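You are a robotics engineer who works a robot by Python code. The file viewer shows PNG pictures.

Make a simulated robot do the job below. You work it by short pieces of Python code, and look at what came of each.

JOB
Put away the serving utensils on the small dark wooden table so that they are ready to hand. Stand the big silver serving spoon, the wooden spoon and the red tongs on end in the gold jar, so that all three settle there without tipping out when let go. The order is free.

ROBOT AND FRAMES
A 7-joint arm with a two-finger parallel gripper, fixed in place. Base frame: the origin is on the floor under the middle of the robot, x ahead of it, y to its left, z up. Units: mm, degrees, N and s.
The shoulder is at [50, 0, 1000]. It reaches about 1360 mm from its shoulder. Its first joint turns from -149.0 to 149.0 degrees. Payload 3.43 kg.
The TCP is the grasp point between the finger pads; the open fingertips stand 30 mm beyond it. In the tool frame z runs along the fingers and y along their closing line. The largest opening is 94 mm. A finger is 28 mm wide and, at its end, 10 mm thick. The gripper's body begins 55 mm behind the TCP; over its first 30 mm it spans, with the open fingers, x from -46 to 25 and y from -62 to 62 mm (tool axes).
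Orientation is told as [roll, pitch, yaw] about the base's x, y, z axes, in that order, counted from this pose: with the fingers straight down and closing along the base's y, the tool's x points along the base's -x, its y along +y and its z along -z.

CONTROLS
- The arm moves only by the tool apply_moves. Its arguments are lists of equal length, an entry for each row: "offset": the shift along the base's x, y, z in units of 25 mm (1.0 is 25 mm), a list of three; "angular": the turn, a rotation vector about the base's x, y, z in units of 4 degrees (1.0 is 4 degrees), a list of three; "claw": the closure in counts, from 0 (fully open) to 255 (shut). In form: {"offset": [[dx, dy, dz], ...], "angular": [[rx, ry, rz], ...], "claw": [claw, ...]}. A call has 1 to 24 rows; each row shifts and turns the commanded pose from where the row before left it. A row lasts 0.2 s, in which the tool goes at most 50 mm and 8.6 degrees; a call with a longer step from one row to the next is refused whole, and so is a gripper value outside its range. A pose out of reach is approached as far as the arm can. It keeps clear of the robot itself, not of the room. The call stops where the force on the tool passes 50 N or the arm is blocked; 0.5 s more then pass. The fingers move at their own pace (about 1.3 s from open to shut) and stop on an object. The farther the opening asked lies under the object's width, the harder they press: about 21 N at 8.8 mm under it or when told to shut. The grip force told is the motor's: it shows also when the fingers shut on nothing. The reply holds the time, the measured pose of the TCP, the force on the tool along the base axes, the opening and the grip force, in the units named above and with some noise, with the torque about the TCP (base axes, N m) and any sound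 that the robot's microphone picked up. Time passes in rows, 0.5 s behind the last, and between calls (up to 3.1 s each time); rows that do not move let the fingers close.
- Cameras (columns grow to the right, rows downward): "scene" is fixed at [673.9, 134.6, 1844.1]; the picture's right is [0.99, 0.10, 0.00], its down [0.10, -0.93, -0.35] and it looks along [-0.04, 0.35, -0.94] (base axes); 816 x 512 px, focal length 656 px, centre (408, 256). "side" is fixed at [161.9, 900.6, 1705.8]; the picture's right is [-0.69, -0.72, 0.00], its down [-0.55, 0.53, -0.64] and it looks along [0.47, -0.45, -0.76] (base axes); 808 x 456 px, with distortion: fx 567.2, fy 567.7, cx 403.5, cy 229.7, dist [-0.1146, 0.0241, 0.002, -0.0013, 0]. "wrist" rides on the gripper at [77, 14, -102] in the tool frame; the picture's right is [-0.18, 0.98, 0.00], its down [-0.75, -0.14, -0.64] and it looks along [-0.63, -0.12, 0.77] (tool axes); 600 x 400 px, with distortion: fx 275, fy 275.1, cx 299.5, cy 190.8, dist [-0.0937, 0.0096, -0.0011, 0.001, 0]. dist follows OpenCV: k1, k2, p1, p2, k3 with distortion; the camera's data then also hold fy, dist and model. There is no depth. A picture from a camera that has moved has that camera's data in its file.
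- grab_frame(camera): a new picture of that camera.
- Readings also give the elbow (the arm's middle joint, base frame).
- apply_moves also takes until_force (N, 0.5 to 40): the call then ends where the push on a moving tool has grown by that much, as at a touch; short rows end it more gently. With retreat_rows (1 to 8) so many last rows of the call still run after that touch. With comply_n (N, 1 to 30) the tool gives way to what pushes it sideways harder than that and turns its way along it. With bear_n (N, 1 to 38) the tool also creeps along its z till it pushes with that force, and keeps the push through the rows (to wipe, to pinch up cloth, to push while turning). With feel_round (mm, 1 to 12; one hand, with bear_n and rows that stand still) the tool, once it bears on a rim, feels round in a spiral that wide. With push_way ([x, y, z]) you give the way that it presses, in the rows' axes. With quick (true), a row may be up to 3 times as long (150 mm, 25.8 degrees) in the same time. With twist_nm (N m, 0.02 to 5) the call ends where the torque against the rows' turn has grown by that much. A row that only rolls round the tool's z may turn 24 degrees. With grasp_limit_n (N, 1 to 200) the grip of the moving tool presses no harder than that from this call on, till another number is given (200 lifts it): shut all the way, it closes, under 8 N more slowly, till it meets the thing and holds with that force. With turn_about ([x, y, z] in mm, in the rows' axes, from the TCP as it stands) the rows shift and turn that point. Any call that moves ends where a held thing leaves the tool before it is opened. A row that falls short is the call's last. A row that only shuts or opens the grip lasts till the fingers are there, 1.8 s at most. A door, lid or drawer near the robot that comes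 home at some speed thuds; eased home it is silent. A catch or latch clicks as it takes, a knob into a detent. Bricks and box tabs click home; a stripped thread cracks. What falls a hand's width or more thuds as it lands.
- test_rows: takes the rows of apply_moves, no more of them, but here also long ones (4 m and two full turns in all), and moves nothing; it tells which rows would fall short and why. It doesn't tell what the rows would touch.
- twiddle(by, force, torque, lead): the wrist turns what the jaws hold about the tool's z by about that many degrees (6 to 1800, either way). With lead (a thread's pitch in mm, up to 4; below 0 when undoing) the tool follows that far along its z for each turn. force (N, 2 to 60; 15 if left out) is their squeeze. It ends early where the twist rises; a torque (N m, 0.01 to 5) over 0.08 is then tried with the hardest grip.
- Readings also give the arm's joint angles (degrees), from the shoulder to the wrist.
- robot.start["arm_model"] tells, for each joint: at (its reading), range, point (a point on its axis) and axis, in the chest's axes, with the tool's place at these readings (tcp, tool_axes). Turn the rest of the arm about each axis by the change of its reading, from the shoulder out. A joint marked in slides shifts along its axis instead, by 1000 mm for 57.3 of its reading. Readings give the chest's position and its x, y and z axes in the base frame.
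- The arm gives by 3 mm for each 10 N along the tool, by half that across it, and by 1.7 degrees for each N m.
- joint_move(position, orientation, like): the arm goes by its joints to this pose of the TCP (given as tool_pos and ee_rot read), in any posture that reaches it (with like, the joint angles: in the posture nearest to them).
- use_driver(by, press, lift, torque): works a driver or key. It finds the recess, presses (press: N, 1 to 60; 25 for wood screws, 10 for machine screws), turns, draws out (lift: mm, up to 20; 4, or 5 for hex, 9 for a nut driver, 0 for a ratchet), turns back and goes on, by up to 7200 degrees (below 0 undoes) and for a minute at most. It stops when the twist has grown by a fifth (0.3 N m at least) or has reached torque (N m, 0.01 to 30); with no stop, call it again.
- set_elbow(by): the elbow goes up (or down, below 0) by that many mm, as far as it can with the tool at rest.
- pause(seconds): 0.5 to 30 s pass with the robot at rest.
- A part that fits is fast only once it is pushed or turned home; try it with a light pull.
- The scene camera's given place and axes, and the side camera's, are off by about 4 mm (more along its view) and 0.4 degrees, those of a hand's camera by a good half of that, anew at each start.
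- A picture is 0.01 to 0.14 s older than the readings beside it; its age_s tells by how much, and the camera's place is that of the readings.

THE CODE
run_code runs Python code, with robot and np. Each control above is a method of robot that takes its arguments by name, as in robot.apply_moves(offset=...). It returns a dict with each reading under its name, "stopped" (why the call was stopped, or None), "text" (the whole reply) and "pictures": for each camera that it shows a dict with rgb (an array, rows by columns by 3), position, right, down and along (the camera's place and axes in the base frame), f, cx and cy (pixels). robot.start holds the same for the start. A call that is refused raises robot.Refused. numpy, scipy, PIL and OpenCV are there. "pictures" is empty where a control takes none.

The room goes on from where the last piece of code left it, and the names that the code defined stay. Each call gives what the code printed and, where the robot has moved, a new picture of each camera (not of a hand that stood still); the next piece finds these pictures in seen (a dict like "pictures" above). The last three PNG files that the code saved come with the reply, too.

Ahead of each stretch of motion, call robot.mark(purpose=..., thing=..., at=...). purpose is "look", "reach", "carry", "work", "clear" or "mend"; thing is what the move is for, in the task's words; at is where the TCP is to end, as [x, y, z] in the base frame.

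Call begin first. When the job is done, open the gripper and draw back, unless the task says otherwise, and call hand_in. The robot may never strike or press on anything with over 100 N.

Request:
begin()

```text
The code runs in /workdir/runs/start0.
clock: 0.0
tool_pos: [180.6, 718.7, 1025.0]
ee_rot: [0.0, 0.0, 0.0]
ft_force: [-0.2, -1.3, -0.2]
torque: [0.0, 0.0, 0.01]
opening: 93.8
grip_force: 0.1
joint angles: [-79.7, 107.2, 7.6, 7.6, 0.0, -107.2, 79.7]
elbow: [162.3, 625.4, 1195.5]
chest position: [-0.2, 0.3, 999.9]
chest axes: [[1.0, 0.0004, 0.0], [-0.0004, 1.0, 0.0], [0.0, 0.0, 1.0]]
at 0 s; pictures: scene, wrist, side
```

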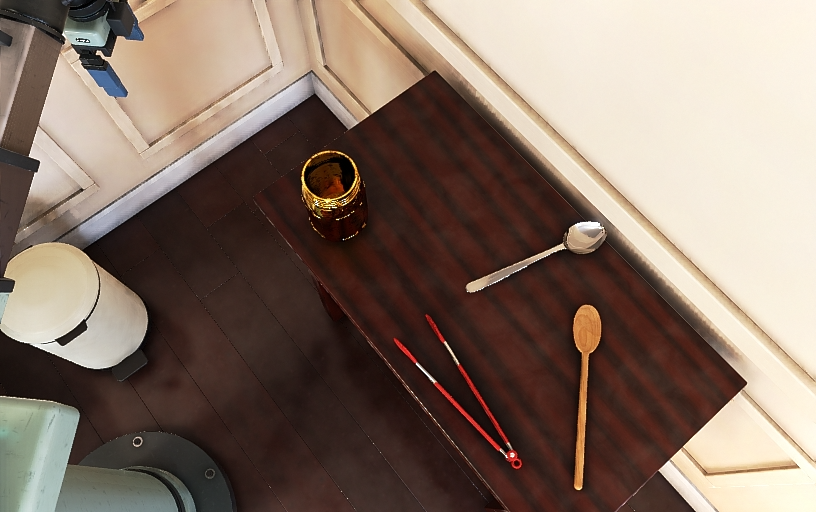

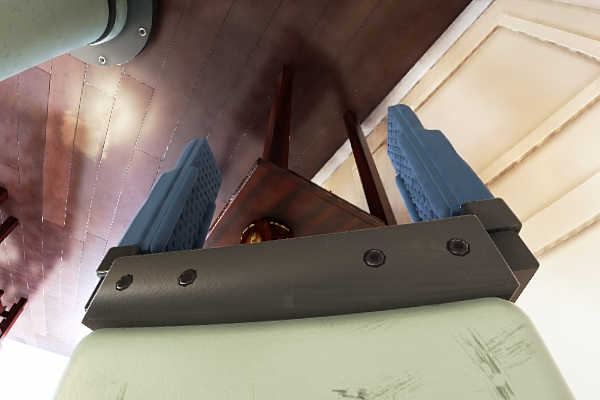

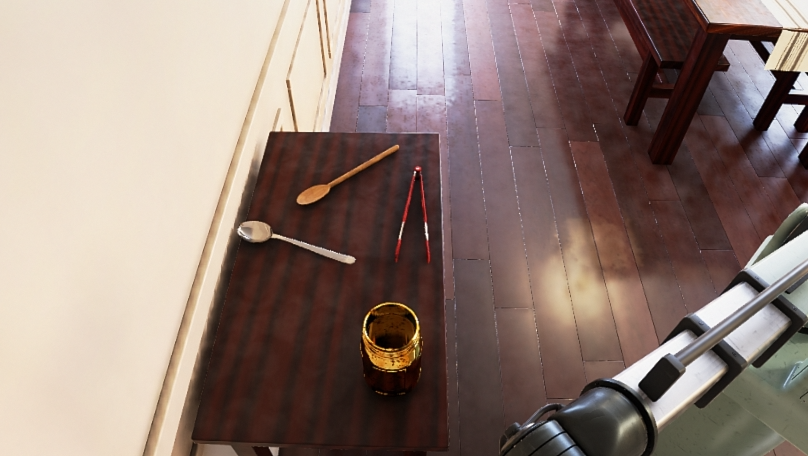

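```python
import cv2, os
from PIL import Image
S=robot.start
print(S.keys())
for k,v in S['pictures'].items():
    print(k,{a:(b if a!='rgb' else b.shape) for a,b in v.items()})
print(S['arm_model'])
print(S['text'])
def crop(p,box,s,name):
    im=Image.fromarray(p['rgb']).crop(box)
    im=im.resize((im.width*s,im.height*s),Image.BICUBIC); im.save(name)
P=S['pictures']
crop(P['scene'],(280,130,400,260),8,'a.png')
crop(P['side'],(330,280,450,410),8,'b.png')
crop(P['scene'],(370,200,640,512),4,'c.png')
```

```text
dict_keys(['stopped', 'text', 'clock', 'tool_pos', 'ee_rot', 'ft_force', 'torque', 'opening', 'grip_force', 'joint angles', 'elbow', 'chest position', 'chest axes', 'pictures', 'arm_model'])
scene {'position': array([ 673.9,  134.6, 1844.1]), 'right': array([0.9947, 0.1025, 0.    ]), 'down': array([ 0.0959, -0.9315, -0.3509]), 'along': array([-0.0359,  0.349 , -0.9364]), 'f': 656.2, 'cx': 408.0, 'cy': 256.0, 'age_s': 0.045, 'rgb': (512, 816, 3)}
wrist {'position': array([ 105. ,  732.3, 1129.6]), 'right': array([1.844e-01, 9.829e-01, 2.000e-04]), 'down': array([ 0.7536, -0.1415,  0.6419]), 'along': array([ 0.631 , -0.1182, -0.7668]), 'f': 275.0, 'cx': 299.5, 'cy': 190.8, 'fy': 275.1, 'dist': array([-0.0937,  0.0096, -0.0011,  0.001 ,  0.    ]), 'model': 'radial', 'age_s': 0.02, 'rgb': (400, 600, 3)}
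side {'position': array([ 161.9,  900.6, 1705.8]), 'right': array([-0.6909, -0.7229,  0.    ]), 'down': array([-0.5527,  0.5282, -0.6446]), 'along': array([ 0.466 , -0.4454, -0.7645]), 'f': 567.2, 'cx': 403.5, 'cy': 229.7, 'fy': 567.7, 'dist': array([-0.1146,  0.0241,  0.002 , -0.0013,  0.    ]), 'model': 'radial', 'age_s': 0.023, 'rgb': (456, 808, 3)}
{'at': [-79.69, 107.18, 7.61, 7.57, 0.01, -107.16, 79.69], 'range': [[-147.0, 147.0], [38.0, 138.0], [0.0, 19.0], [0.0, 19.0], [-164.0, 164.0], [-115.0, 115.0], [-172.0, 172.0]], 'point': [[50.0, 0.0, -130.0], [50.0, 0.0, 0.0], [137.7, 482.1, 151.5], [163.7, 625.0, 196.4], [163.7, 625.0, 196.4], [180.8, 719.0, 225.9], [180.8, 719.1, 160.9]], 'axis': [[0.0, 0.0, -1.0], [0.9839, -0.1789, 0.0], [0.1709, 0.94, 0.2953], [0.1709, 0.94, 0.2953], [0.1709, 0.94, 0.2953], [0.9839, -0.1789, -0.0001], [0.0, 0.0003, -1.0]], 'slides': [False, False, True, True, False, False, False], 'tcp': [180.8, 719.1, 25.9], 'tool_axes': [[-1.0, 0.0, 0.0], [0.0, 1.0, 0.0003], [0.0, 0.0003, -1.0]]}
clock: 0.0
tool_pos: [180.6, 718.7, 1025.0]
ee_rot: [0.0, 0.0, 0.0]
ft_force: [-0.2, -1.3, -0.2]
torque: [0.0, 0.0, 0.01]
opening: 93.8
grip_force: 0.1
joint angles: [-79.7, 107.2, 7.6, 7.6, 0.0, -107.2, 79.7]
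elbow: [162.3, 625.4, 1195.5]
chest position: [-0.2, 0.3, 999.9]
chest axes: [[1.0, 0.0004, 0.0], [-0.0004, 1.0, 0.0], [0.0, 0.0, 1.0]]
at 0 s; pictures: a.png, b.png, c.png
```

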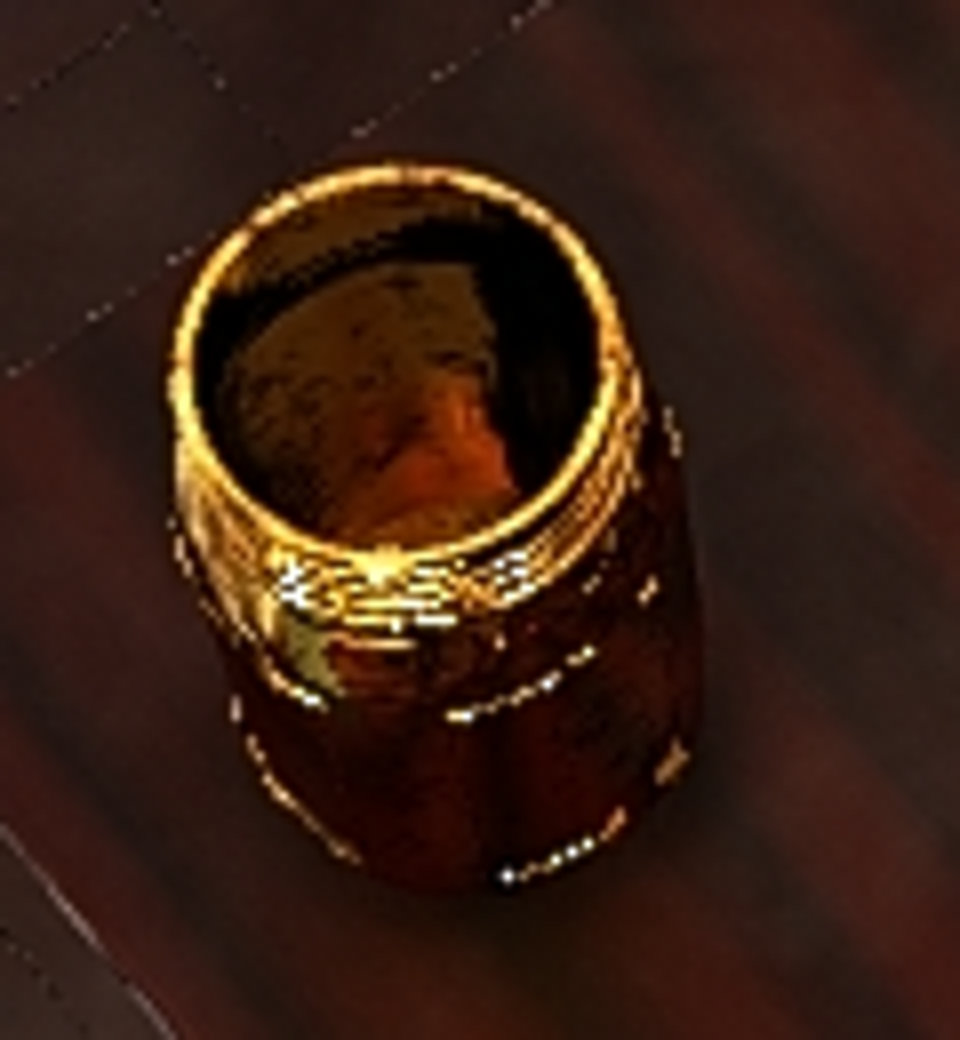

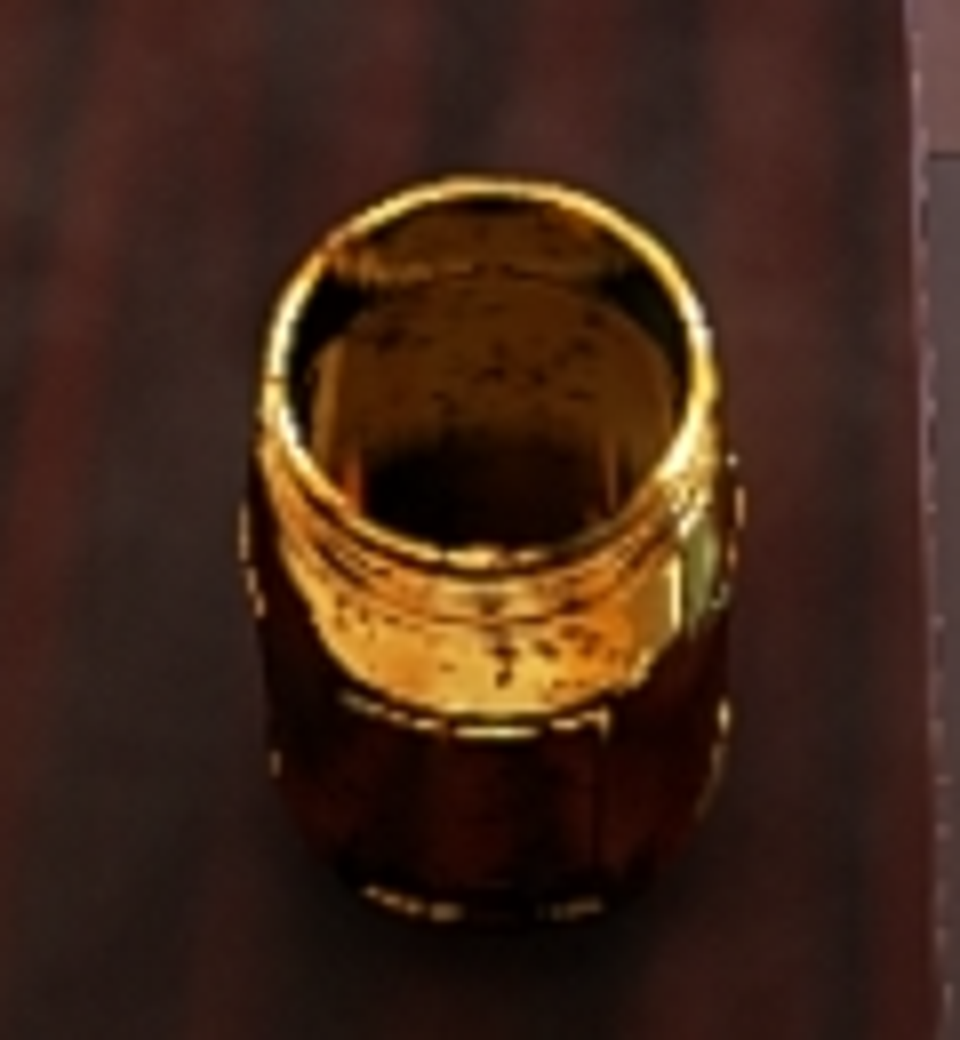

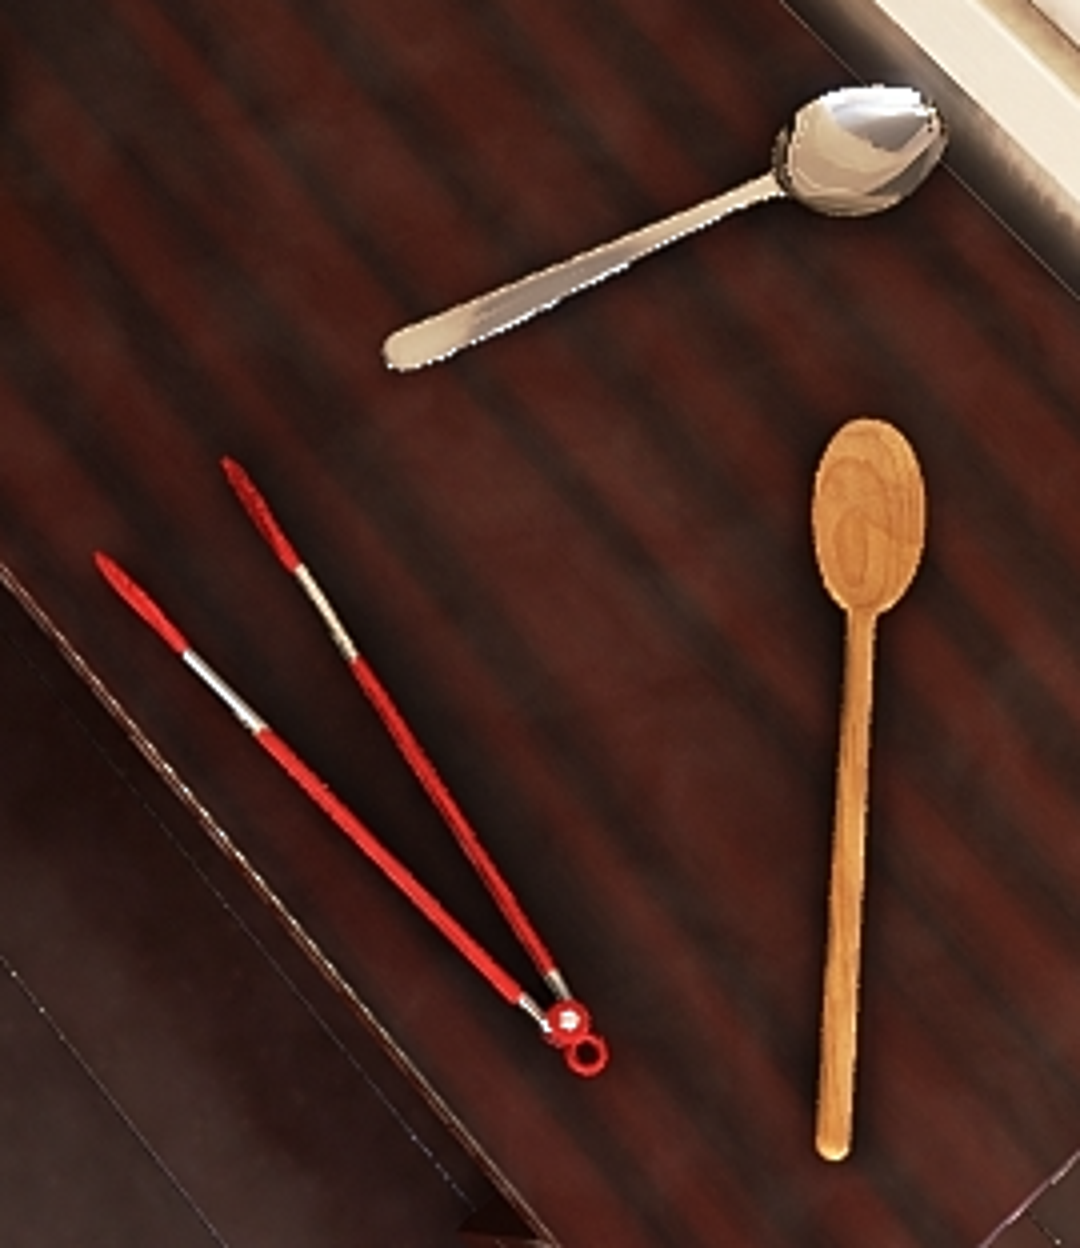

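```python
crop(P['side'],(225,125,455,280),5,'a.png')
crop(P['side'],(380,155,450,275),10,'b.png')
crop(P['scene'],(380,300,540,480),7,'c.png')
```

```text
at 0 s; pictures: a.png, b.png, c.png
```

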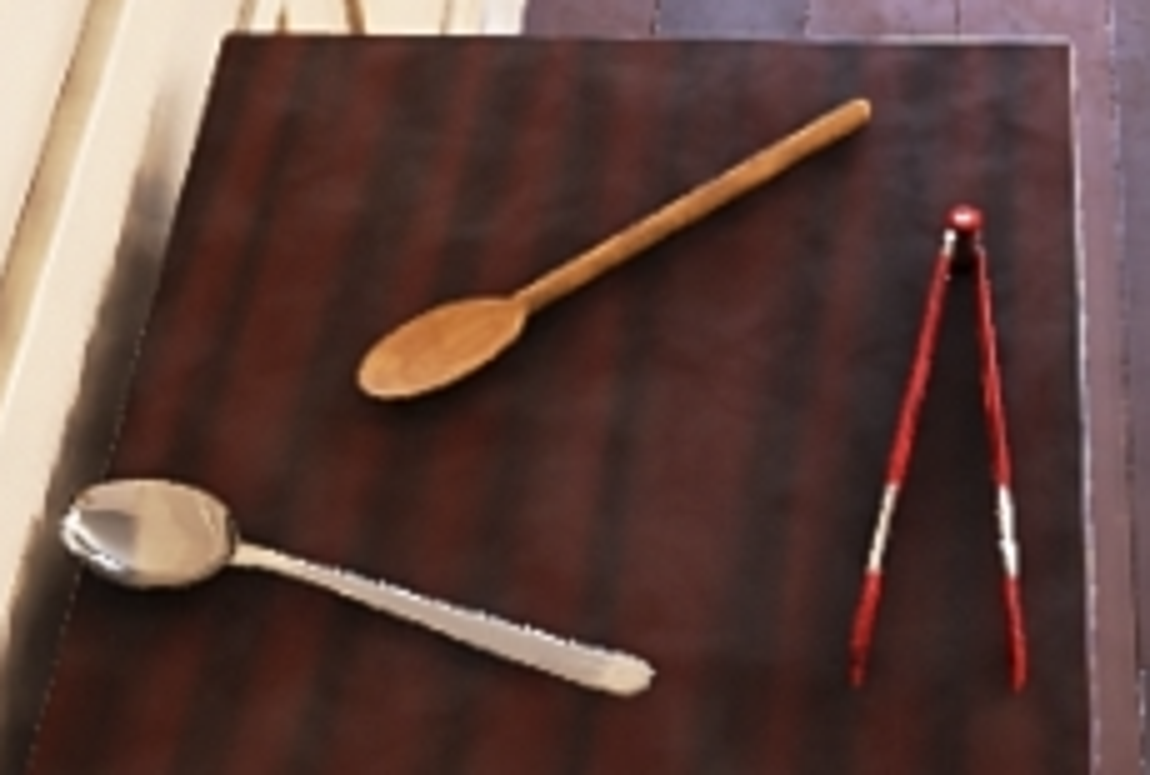

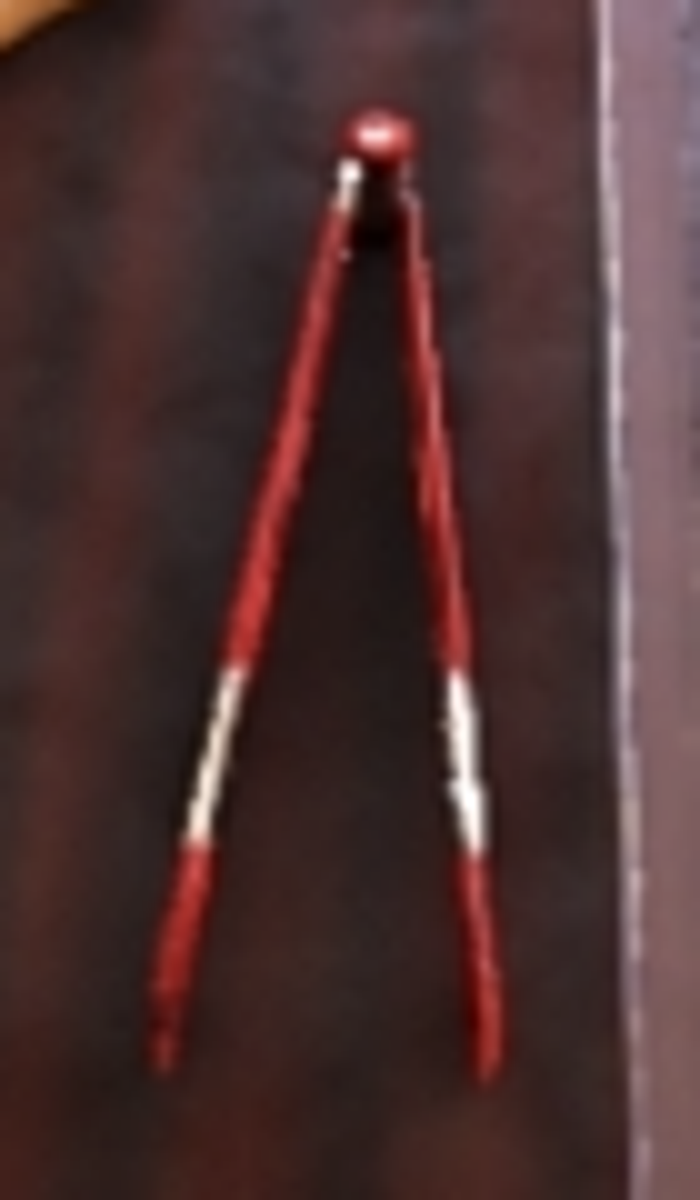

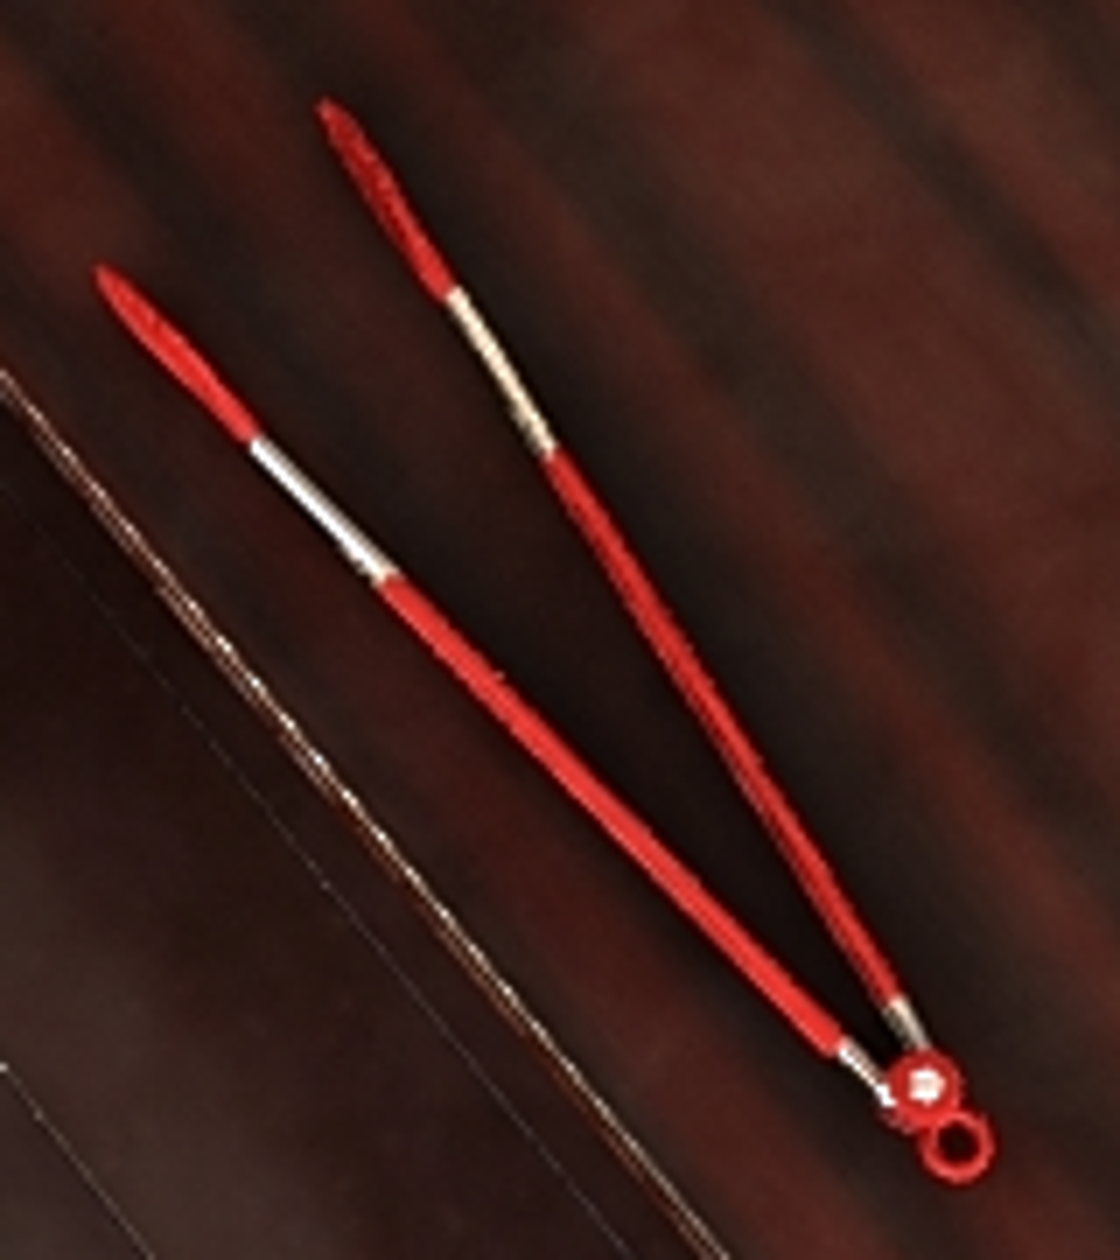

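```python
def ray(p,uv):
    f=p['f']; fy=p.get('fy',f)
    if 'dist' in p and p['dist'] is not None:
        K=np.array([[f,0,p['cx']],[0,fy,p['cy']],[0,0,1.]])
        x,y=cv2.undistortPointsIter(np.array([[uv]],float),K,np.array(p['dist'],float),None,None,(3,100,1e-9))[0,0]
    else:
        x=(uv[0]-p['cx'])/f; y=(uv[1]-p['cy'])/fy
    d=x*np.array(p['right'])+y*np.array(p['down'])+np.array(p['along'])
    return np.array(p['position'],float),d/np.linalg.norm(d)
def proj(p,X):
    X=np.atleast_2d(X).astype(float)
    f=p['f']; fy=p.get('fy',f)
    M=np.array([p['right'],p['down'],p['along']])
    c=(X-p['position'])@M.T
    K=np.array([[f,0,p['cx']],[0,fy,p['cy']],[0,0,1.]])
    d=np.array(p.get('dist',np.zeros(5)),float)
    uv,_=cv2.projectPoints(c,np.zeros(3),np.zeros(3),K,d)
    return uv[:,0,:]
def tri(*obs):
    A=np.zeros((3,3)); b=np.zeros(3); R=[]
    for p,uv in obs:
        o,d=ray(p,uv); M=np.eye(3)-np.outer(d,d); A+=M; b+=M@o; R.append((o,M))
    X=np.linalg.solve(A,b)
    return X,[round(float(np.linalg.norm(M@(X-o))),1) for o,M in R]
def onz(p,uv,z):
    o,d=ray(p,uv); return o+d*(z-o[2])/d[2]
def cu(box,s,u,v): return (u/s+box[0]-.5,v/s+box[1]-.5)
np.set_printoptions(precision=1,suppress=True)
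sc=P['scene']; sd=P['side']
A=lambda u,v:cu((370,200),4,u,v)
B=lambda u,v:cu((225,125),5,u,v)
C=lambda u,v:cu((380,300),7,u,v)
D=lambda u,v:cu((380,155),10,u,v)
pts={
'silver end':(A(384,356),B(654,680)),
'silver neck':(A(778,185),B(236,552)),
'silver tip':(A(943,120),B(62,520)),
'wood end':(A(833,1160),B(869,105)),
'wood neck':(A(862,612),B(522,302)),
'wood tip':(A(871,419),B(361,385)),
'tong tipL':(C(100,268),D(488,1080)),
'tong tipR':(C(323,100),D(163,1075)),
'tong L1':(C(255,442),D(470,850)),
'tong R1':(C(452,292),D(201,840)),
'tong L2':(C(385,577),D(457,672)),
'tong R2':(C(548,450),D(236,670)),
'tong pivot':(C(925,1085),D(378,135)),
'jar rim':(cu((280,130),8,397,365),cu((330,280),8,489,372)),
'table far-wall corner':((746,383),B(224,35)),
'table corner wall-left':((435,71),(192,439)),
'table corner front-left':((254,199),(448,448)),
}
T={}
for k,(a,b) in pts.items():
    X,r=tri((sc,a),(sd,b)); T[k]=X; print(k,X,r)
```

```text
silver end [737.8 485.6 773.2] [1.3, 1.3]
silver neck [901.3 576.1 788.1] [1.9, 1.9]
silver tip [974.7 617.8 780.2] [2.1, 2.1]
wood end [932.5 179.8 775.1] [1.4, 1.4]
wood neck [939.5 392.7 781.7] [0.6, 0.6]
wood tip [944.5 477.1 783.4] [3.5, 3.5]
tong tipL [625.8 385.4 782.1] [1.5, 1.5]
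tong tipR [673.8 431.8 780.4] [0.9, 0.9]
tong L1 [667.2 347.7 787. ] [2.6, 2.6]
tong R1 [708.8 387.1 787. ] [1.6, 1.6]
tong L2 [699.9 318.8 793.3] [2.7, 2.7]
tong R2 [734.3 351.7 791.6] [2.2, 2.2]
tong pivot [826.1 219.3 798.2] [1.8, 1.8]
jar rim [504.3 598.3 929.6] [2.2, 2.2]
table far-wall corner [1207.2  373.9  766.8] [2.5, 2.5]
table corner wall-left [646.7 929.5 765. ] [1.7, 1.7]
table corner front-left [342.3 622.5 757.3] [1.8, 1.8]
at 0 s; pictures: none, as the robot has not moved
```

```python
def tile(items,name,s=10,h=20,gam=0.6,cols=4):
    ims=[]
    for p,(u,v) in items:
        u=int(round(u));v=int(round(v))
        im=Image.fromarray((255*(p['rgb']/255.)**gam).astype(np.uint8)).crop((u-h,v-h,u+h+1,v+h+1)).resize(((2*h+1)*s,)*2,Image.BICUBIC)
        a=np.array(im); c=h*s+s//2
        cv2.drawMarker(a,(c,c),(0,255,0),cv2.MARKER_CROSS,14,1)
        cv2.putText(a,f'{u},{v}',(4,16),0,0.55,(0,255,255),1)
        ims.append(a)
    while len(ims)%cols: ims.append(np.zeros_like(ims[0]))
    Image.fromarray(np.vstack([np.hstack(ims[i:i+cols]) for i in range(0,len(ims),cols)])).save(name)
def avg(cam,n=6):
    ps=[robot.grab_frame(camera=cam)['pictures'][cam] for i in range(n)]
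    p=dict(ps[-1]); p['rgb']=np.mean([q['rgb'] for q in ps],0).round().astype(np.uint8)
    for k in ('position','right','down','along'): p[k]=np.mean([q[k] for q in ps],0)
    return p
sc0=avg('scene'); sd0=avg('side'); w0=avg('wrist')
print(w0['position'],P['wrist']['position'])
tile([(sc0,(746,383)),(sc0,(435,71)),(sc0,(254,199)),(w0,(260,158)),(sd0,(269,131)),(sd0,(192,439)),(sd0,(448,448)),(sc0,(118,90))],'a.png',s=8)
r=robot.grab_frame(camera='scene'); print(r['text'])
```

```text
[ 105.   732.3 1129.6] [ 105.   732.3 1129.6]
taken
at 0 s; pictures: a.png
```

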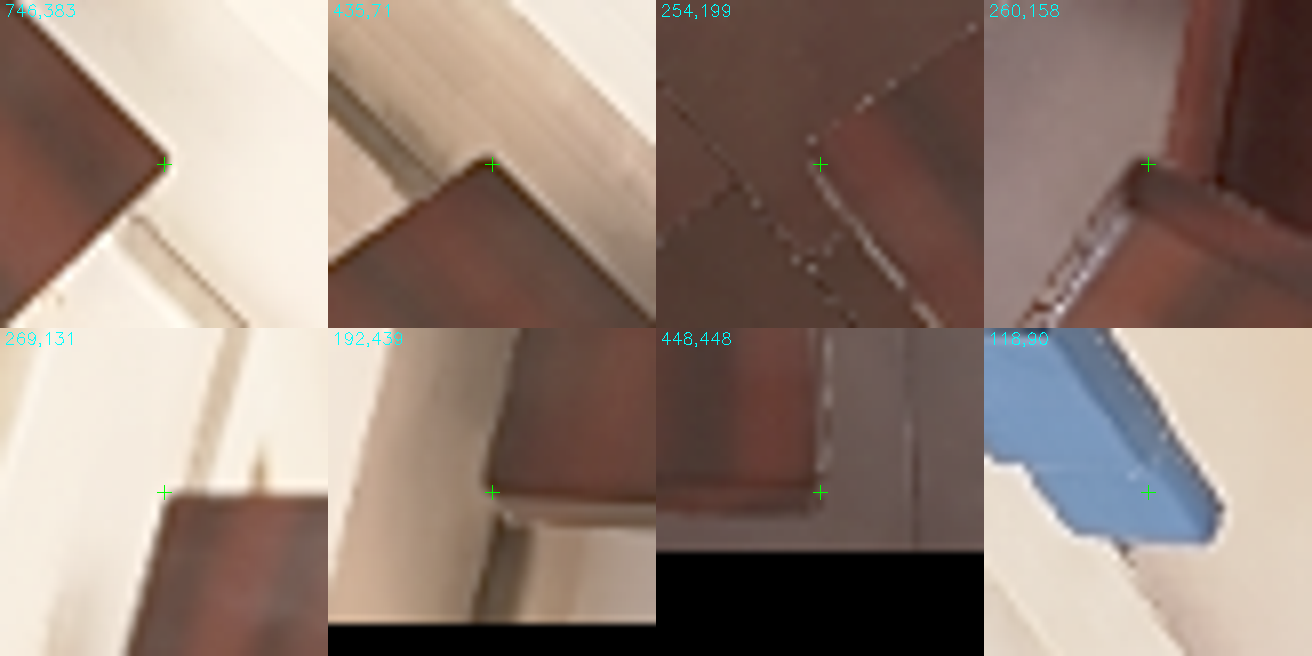

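```python
from scipy.optimize import least_squares
from scipy.spatial.transform import Rotation as Rot
print(tri((sc0,(747,382.6)),(sd0,(269.4,131.3))))
print(tri((sc0,(434.6,69.5)),(sd0,(190.8,438.6))))
print(tri((sc0,(252,197)),(sd0,(448.2,446.8))))
print(tri((sc0,(252,197)),(sd0,(448.2,446.8)),(w0,(257.7,163))))
print(tri((sc0,(252,197)),(w0,(257.7,163))),tri((sd0,(448.2,446.8)),(w0,(257.7,163))))
def circ(c,r,n=60):
    t=np.linspace(0,2*np.pi,n); return np.array(c)+np.c_[r*np.cos(t),r*np.sin(t),0*t]
def overlay(p,box,s,curves,name=None,gam=0.7):
    im=Image.fromarray((255*(p['rgb']/255.)**gam).astype(np.uint8)).crop(box); a=np.array(im.resize((im.width*s,im.height*s),Image.BICUBIC))
    for X in curves:
        uv=(proj(p,X)-np.array(box[:2])+.5)*s
        if len(uv)==1: cv2.drawMarker(a,tuple(int(x) for x in uv[0]),(0,255,0),cv2.MARKER_CROSS,10,1)
        else: cv2.polylines(a,[uv.round().astype(np.int32)],False,(0,255,0),1)
    if name: Image.fromarray(a).save(name)
    return a
J=T['jar rim'].copy()
cv=[circ(J,40),circ(J,44.5),circ([J[0],J[1],767],47),circ([J[0],J[1],780],53),circ([J[0],J[1],885],53)]
Image.fromarray(np.hstack([overlay(sc0,(280,130,400,260),6,cv),overlay(sd0,(330,280,450,410),6,cv)])).save('a.png')
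def box3(x0,x1,y0,y1,z):
    return np.array([[x0,y0,z],[x1,y0,z],[x1,y1,z],[x0,y1,z],[x0,y0,z]])
tp=np.array(S['tool_pos'])
overlay(sc0,(20,0,170,120),7,[tp+box3(-14,14,-57,-47,-30),tp+box3(-14,14,47,57,-30)],'b.png')
overlay(w0,(0,0,600,400),2,[tp+box3(-14,14,-57,-47,-30),tp+box3(-14,14,47,57,-30),tp+box3(-14,14,-57,-47,0),tp+box3(-14,14,47,57,0)],'c.png',gam=1)
```

```text
(array([1207.7,  374. ,  767.7]), [1.7, 1.7])
(array([646.1, 930.3, 769.2]), [2.1, 2.1])
(array([341.2, 622.8, 765.7]), [2.6, 2.6])
(array([339.9, 622. , 763. ]), [1.7, 4.2, 3.1])
(array([337.6, 621.4, 763.4]), [1.2, 1.2]) (array([347. , 617.1, 746.8]), [1.5, 1.5])
at 0 s; pictures: a.png, b.png, c.png
```

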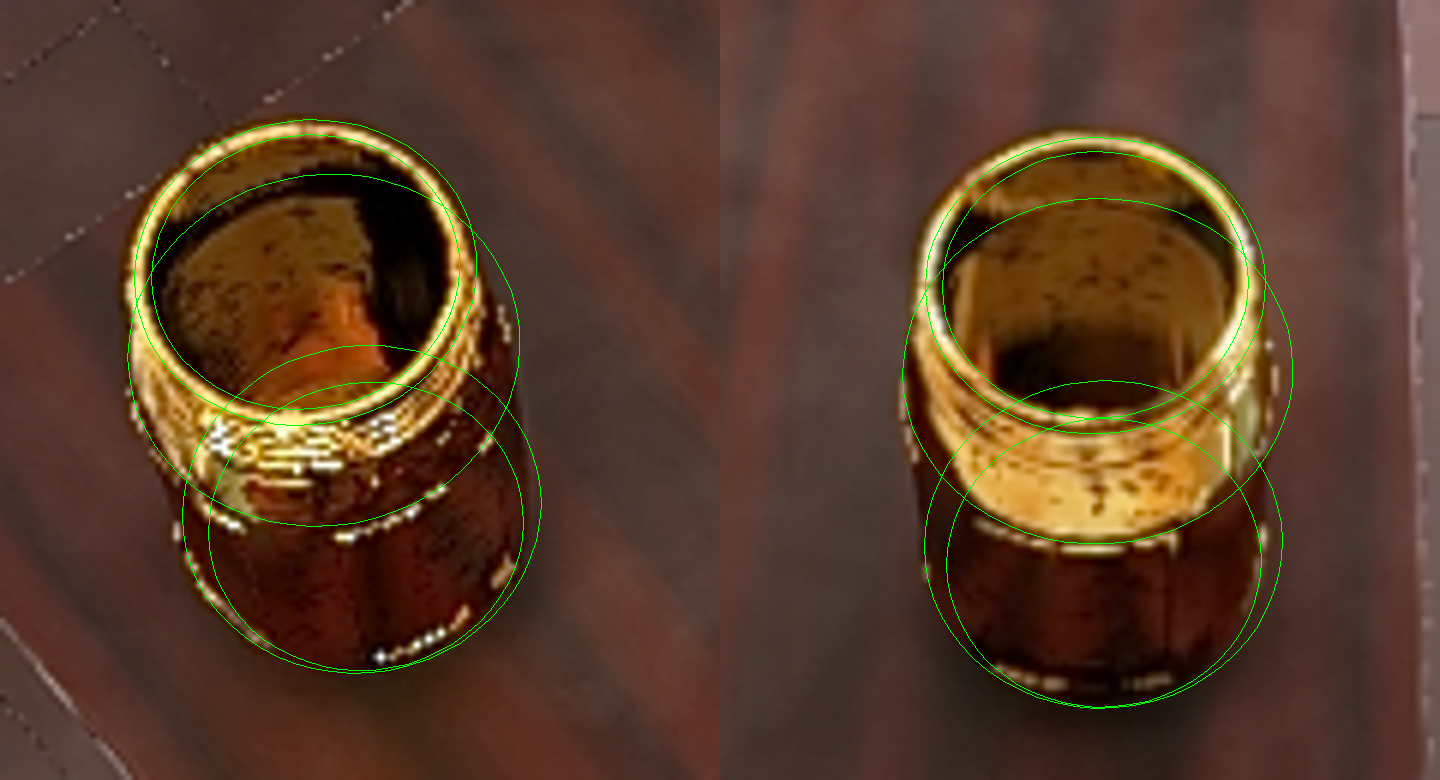

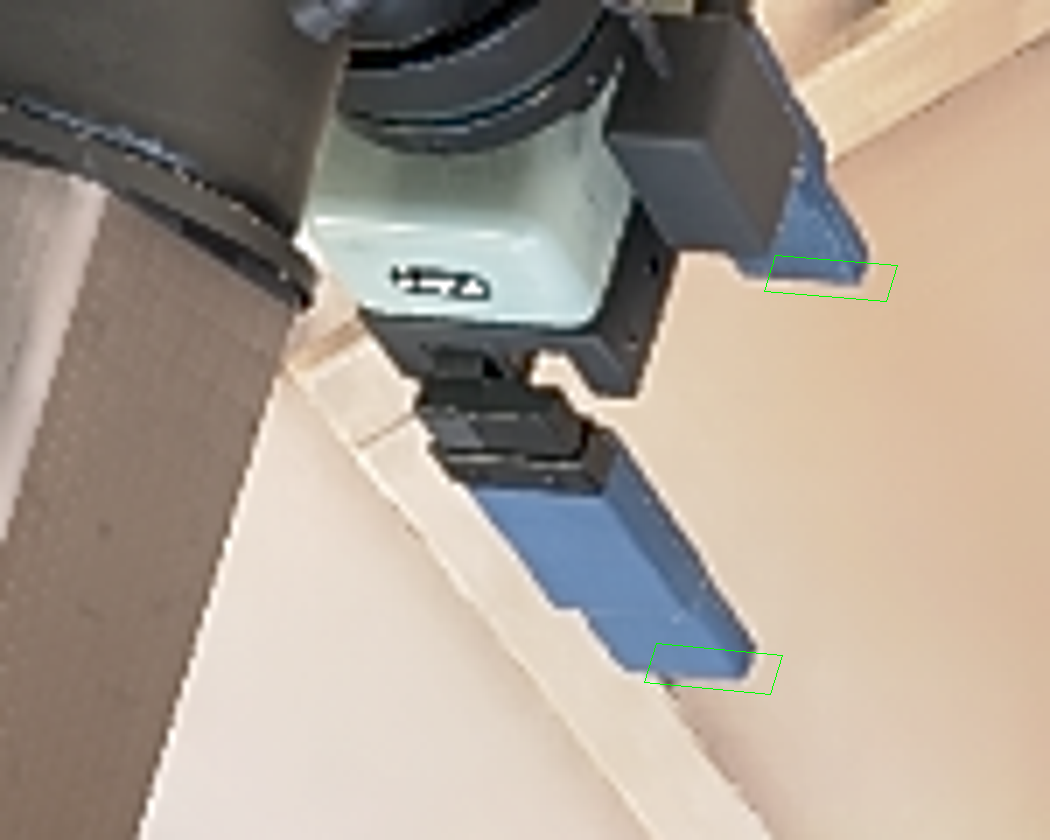

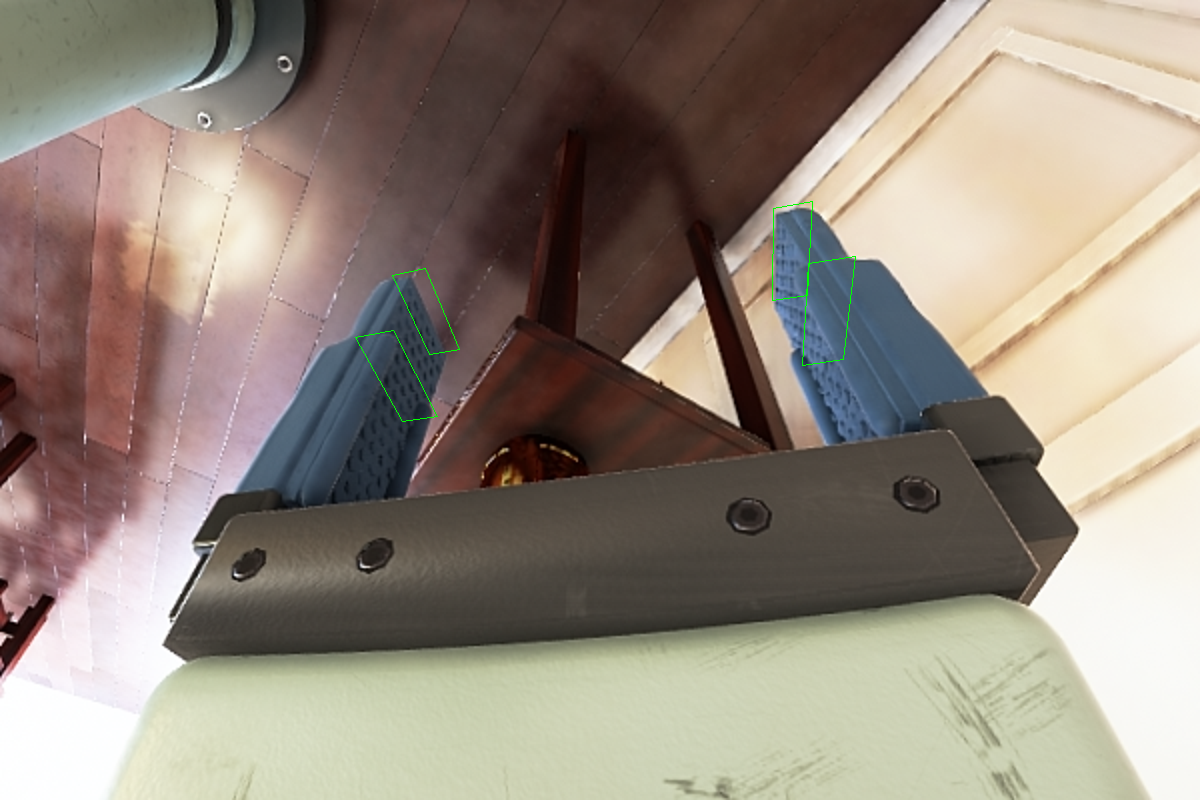

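```python
from scipy.spatial.transform import Slerp
from scipy.interpolate import PchipInterpolator
R0=np.diag([-1.,1,-1])
def Rof(rpy): return Rot.from_euler('xyz',rpy,degrees=True).as_matrix()@R0
def rpyof(R): return Rot.from_matrix(R@R0).as_euler('xyz',degrees=True)
def Rz(a): return Rot.from_euler('z',a,degrees=True).as_matrix()
def Ry(a): return Rot.from_euler('y',a,degrees=True).as_matrix()
def Rx(a): return Rot.from_euler('x',a,degrees=True).as_matrix()
def az(a): return np.array([np.cos(np.radians(a)),np.sin(np.radians(a)),0])
AM=S['arm_model']; CH=np.array([0,0,999.5])
def fk(q):
    p=np.array(AM['tcp'],float); R=np.array(AM['tool_axes'],float).T
    for i in range(6,-1,-1):
        d=q[i]-AM['at'][i]; a=np.array(AM['axis'][i],float); a/=np.linalg.norm(a); o=np.array(AM['point'][i],float)
        if AM['slides'][i]: p=p+a*d*1000/57.3
        else:
            M=Rot.from_rotvec(a*np.radians(d)).as_matrix(); p=o+M@(p-o); R=M@R
    return p+CH,R
def ik(p,R,q0):
    q0=np.array(q0,float)
    def f(q):
        a,B=fk(q); return np.r_[a-p,200*Rot.from_matrix(B@R.T).as_rotvec(),(q[2]-q[3]),0.002*(q-q0)]
    return least_squares(f,q0).x
last=S
def pose(r=None):
    r=r or last; return np.array(r['tool_pos'],float),Rof(r['ee_rot'])
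def clawof(w): return float(np.clip(255*(1-w/94.),0,255))
def rows(ps,Rs,p0=None,Rr=None):
    if p0 is None: p0,Rr=cmd
    off=[];ang=[]
    for p,R in zip(ps,Rs):
        off.append(((p-p0)/25).tolist()); ang.append((Rot.from_matrix(R@Rr.T).as_rotvec(degrees=True)/4).tolist()); p0,Rr=p,R
    return off,ang
def ease(n,a=0.25):
    t=(np.arange(n)+.5)/n; v=np.minimum(1,np.minimum(t,1-t)/a); return np.cumsum(v)/v.sum()
def bez(C,s):
    from math import comb
    C=np.array(C,float); n=len(C)-1
    return np.array([sum(comb(n,i)*t**i*(1-t)**(n-i)*C[i] for i in range(n+1)) for t in s])
def slerp(Ra,Rb,s): return Slerp([0,1],Rot.from_matrix([Ra,Rb]))(np.clip(s,0,1)).as_matrix()
def check(ps,Rs,cl=0,show=True):
    off,ang=rows(ps,Rs); q=last['joint angles']
    print('max step',np.linalg.norm(off,axis=1).max()*25,np.linalg.norm(ang,axis=1).max()*4)
    for p,R in zip(ps,Rs):
        q=ik(p,R,q)
        if show: print(p,q)
    if len(ps)<=24: print(robot.test_rows(offset=off,angular=ang,claw=[cl]*len(ps))['text'])
def go(ps,Rs,cl,**kw):
    global last,cmd
    off,ang=rows(ps,Rs)
    if np.isscalar(cl): cl=[cl]*len(ps)
    r=robot.apply_moves(offset=off,angular=ang,claw=[float(c) for c in cl],**kw)
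    last=r; print(r['text'])
    p,R=pose(r)
    print('err',p-ps[-1],Rot.from_matrix(R@Rs[-1].T).as_rotvec(degrees=True),'stopped',r['stopped'])
    cmd=(np.array(ps[-1]),np.array(Rs[-1])) if (r['stopped'] is None and np.linalg.norm(p-ps[-1])<2.5) else (p,R)
    return r
cmd=pose(S)
piv=T['tong pivot']; tm=(T['tong tipL']+T['tong tipR'])/2
u=(tm-piv)*[1,1,0]; print(np.linalg.norm(u)); u/=np.linalg.norm(u); ua=np.degrees(np.arctan2(u[1],u[0]))
g=piv+u*168; g[2]=885; print(g,ua)
s=ease(20)
ps=bez([cmd[0],[450,500,1040],[g[0]-10,g[1]+8,1030],g],s); Rs=slerp(cmd[1],Rof([0,0,ua-180]),s)
check(ps,Rs)
```

```text
258.6164479323953
[711.6 342.3 885. ] 132.95643831086645
max step 63.10017852351809 3.1362374459422417
[ 186.   714.3 1025.3] [ -79.2  107.3    7.5    7.5    0.  -107.3   79.5]
[ 202.1  701.4 1026.1] [ -77.8  107.5    7.2    7.2    0.  -107.5   79. ]
[ 228.9  680.1 1027.4] [ -75.3  108.     6.9    6.9    0.  -108.    78.1]
[ 265.9  651.2 1028.8] [ -71.7  108.5    6.4    6.4    0.  -108.5   76.7]
[ 312.8  615.4 1029.9] [ -66.9  109.     6.     6.     0.  -109.    74.7]
[ 363.4  577.8 1030. ] [ -61.5  109.3    5.6    5.6    0.  -109.3   72.5]
[ 412.2  542.5 1028.8] [ -56.3  109.4    5.5    5.5    0.  -109.4   70.4]
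[ 458.7  509.5 1026. ] [ -51.3  109.1    5.5    5.5    0.  -109.1   68.5]
[ 502.6  479.2 1021.5] [ -46.6  108.6    5.6    5.6    0.  -108.6   67. ]
[ 543.4  451.5 1015. ] [ -42.5  107.9    5.8    5.8    0.  -107.9   66. ]
[ 580.7  426.6 1006.4] [ -38.8  106.9    6.1    6.1    0.  -106.9   65.5]
[614.2 404.6 995.5] [ -35.7  105.8    6.3    6.3    0.  -105.8   65.4]
[643.4 385.8 982. ] [ -33.   104.5    6.6    6.6    0.  -104.5   66. ]
[668.  370.1 965.8] [ -30.9  103.     6.9    6.9    0.  -103.    67. ]
[687.5 357.7 946.8] [ -29.3  101.4    7.     7.     0.  -101.4   68.5]
[700.4 349.6 926.9] [-28.3  99.8   7.1   7.1   0.  -99.8  70.3]
[707.2 345.2 909.7] [-27.7  98.4   7.2   7.2   0.  -98.4  71.9]
[710.3 343.2 896.3] [-27.5  97.4   7.2   7.2   0.  -97.4  73.3]
[711.4 342.5 887.9] [-27.4  96.8   7.2   7.2   0.  -96.8  74.1]
[711.6 342.3 885. ] [-27.4  96.6   7.2   7.2   0.  -96.5  74.4]
every row is in reach
at 0 s; pictures: scene, wrist, side
```

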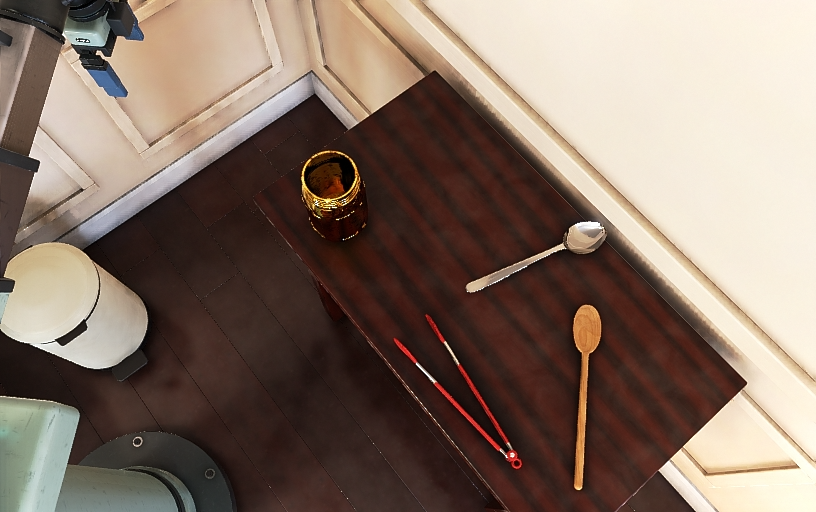

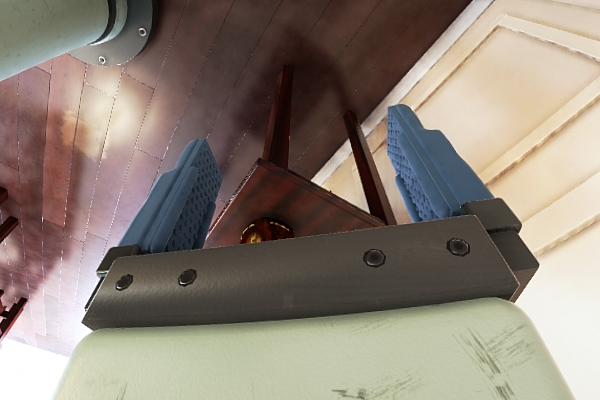

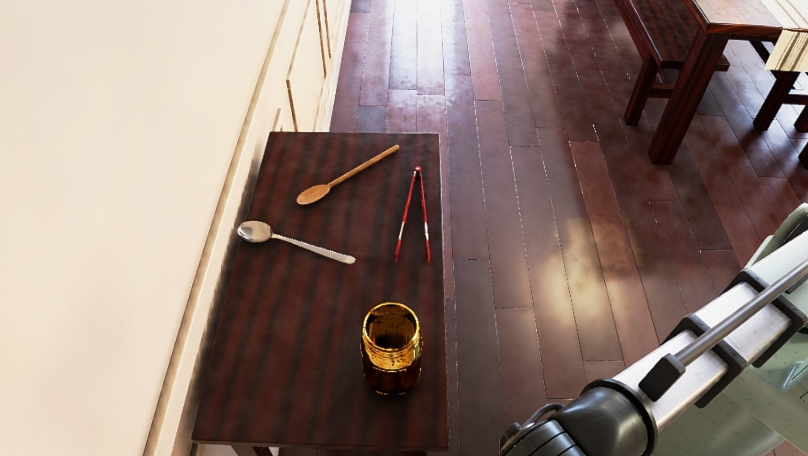

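```python
def bezl(C,s):
    t=np.linspace(0,1,400); Pp=bez(C,t); L=np.r_[0,np.cumsum(np.linalg.norm(np.diff(Pp,axis=0),axis=1))]
    return bez(C,np.interp(np.array(s)*L[-1],L,t))
g=np.array([709.,342.,870.])
s=ease(20,0.22)
ps=bezl([cmd[0],[450,500,1040],[g[0]-5,g[1]+4,1030],g],s); Rs=slerp(cmd[1],Rof([0,0,ua-180]),s)
check(ps,Rs,show=False)
robot.mark(purpose='reach',thing='red tongs',at=[709,342,801])
go(ps,Rs,clawof(84)*s)
```

```text
max step 45.894140093432675 3.0085998754678496
every row is in reach
clock: 4.5
tool_pos: [709.5, 342.6, 870.6]
ee_rot: [0.4, -0.1, -46.9]
ft_force: [0.1, -0.1, 0.1]
torque: [0.01, 0.0, 0.01]
opening: 84.3
grip_force: 0.0
joint angles: [-27.5, 95.4, 7.1, 7.0, 0.0, -95.1, 74.5]
elbow: [622.7, 298.7, 1061.9]
joints allow a turn about the tool's z of: [90.0, -240.0]
chest position: [-0.2, 0.3, 999.9]
chest axes: [[1.0, 0.0, 0.0], [0.0, 1.0, 0.0], [0.0, 0.0, 1.0]]
err [0.5 0.6 0.6] [ 0.2 -0.4  0.1] stopped None
at 4 s; pictures: scene, wrist, side
```

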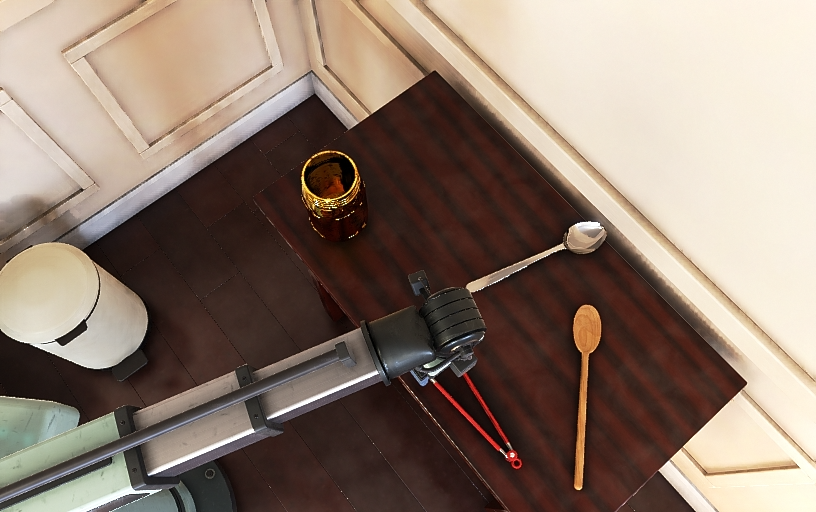

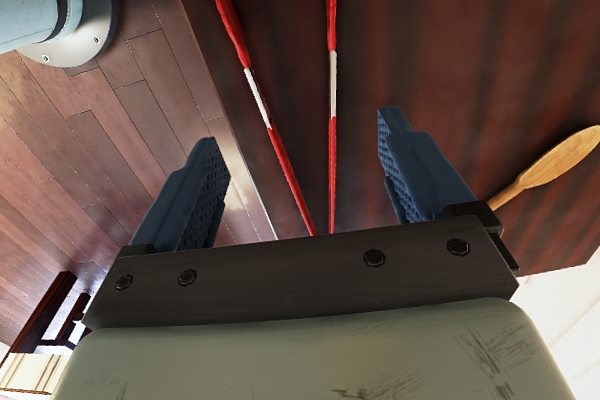

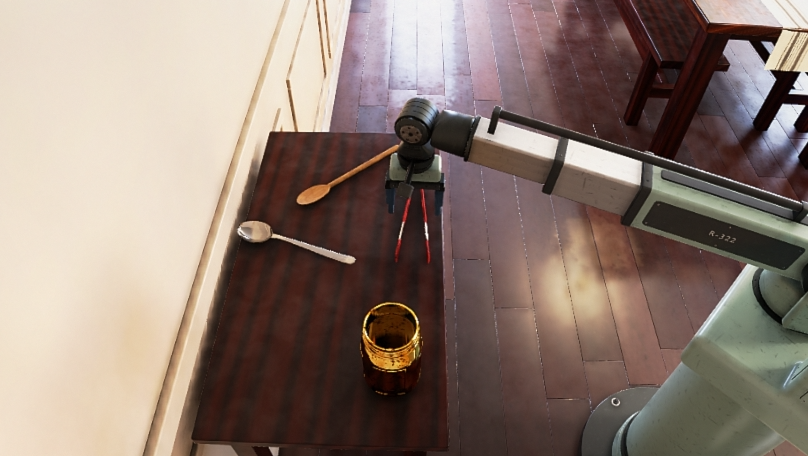

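```python
w1=avg('wrist',3); sc1=seen['scene']; sd1=seen['side']; pose1=pose()
print(w1['position'],seen['wrist']['position'])
overlay(w1,(200,0,400,240),5,[T[k][None] for k in ('tong L1','tong R1','tong L2','tong R2')]+[np.linspace(onz(sd0,(448.2,446.8),767),onz(sd0,(438.7,133.2),767),60)[15:]],'a.png')
overlay(w1,(460,100,600,300),5,[T[k][None] for k in ('wood neck','wood tip','table far-wall corner')],'b.png')
def tool2base(X,pr=None):
    p,R=pr or pose(); return p+np.atleast_2d(X)@R.T
fb=lambda w,z:[tool2base(box3(-14,14,w/2,w/2+10,z)),tool2base(box3(-14,14,-w/2,-w/2-10,z))]
overlay(sd1,(370,130,470,280),7,fb(84,30)+[w1['position'][None]],'c.png')
```

```text
[666.2 408.5 971.4] [666.2 408.5 971.4]
at 4 s; pictures: a.png, b.png, c.png
```

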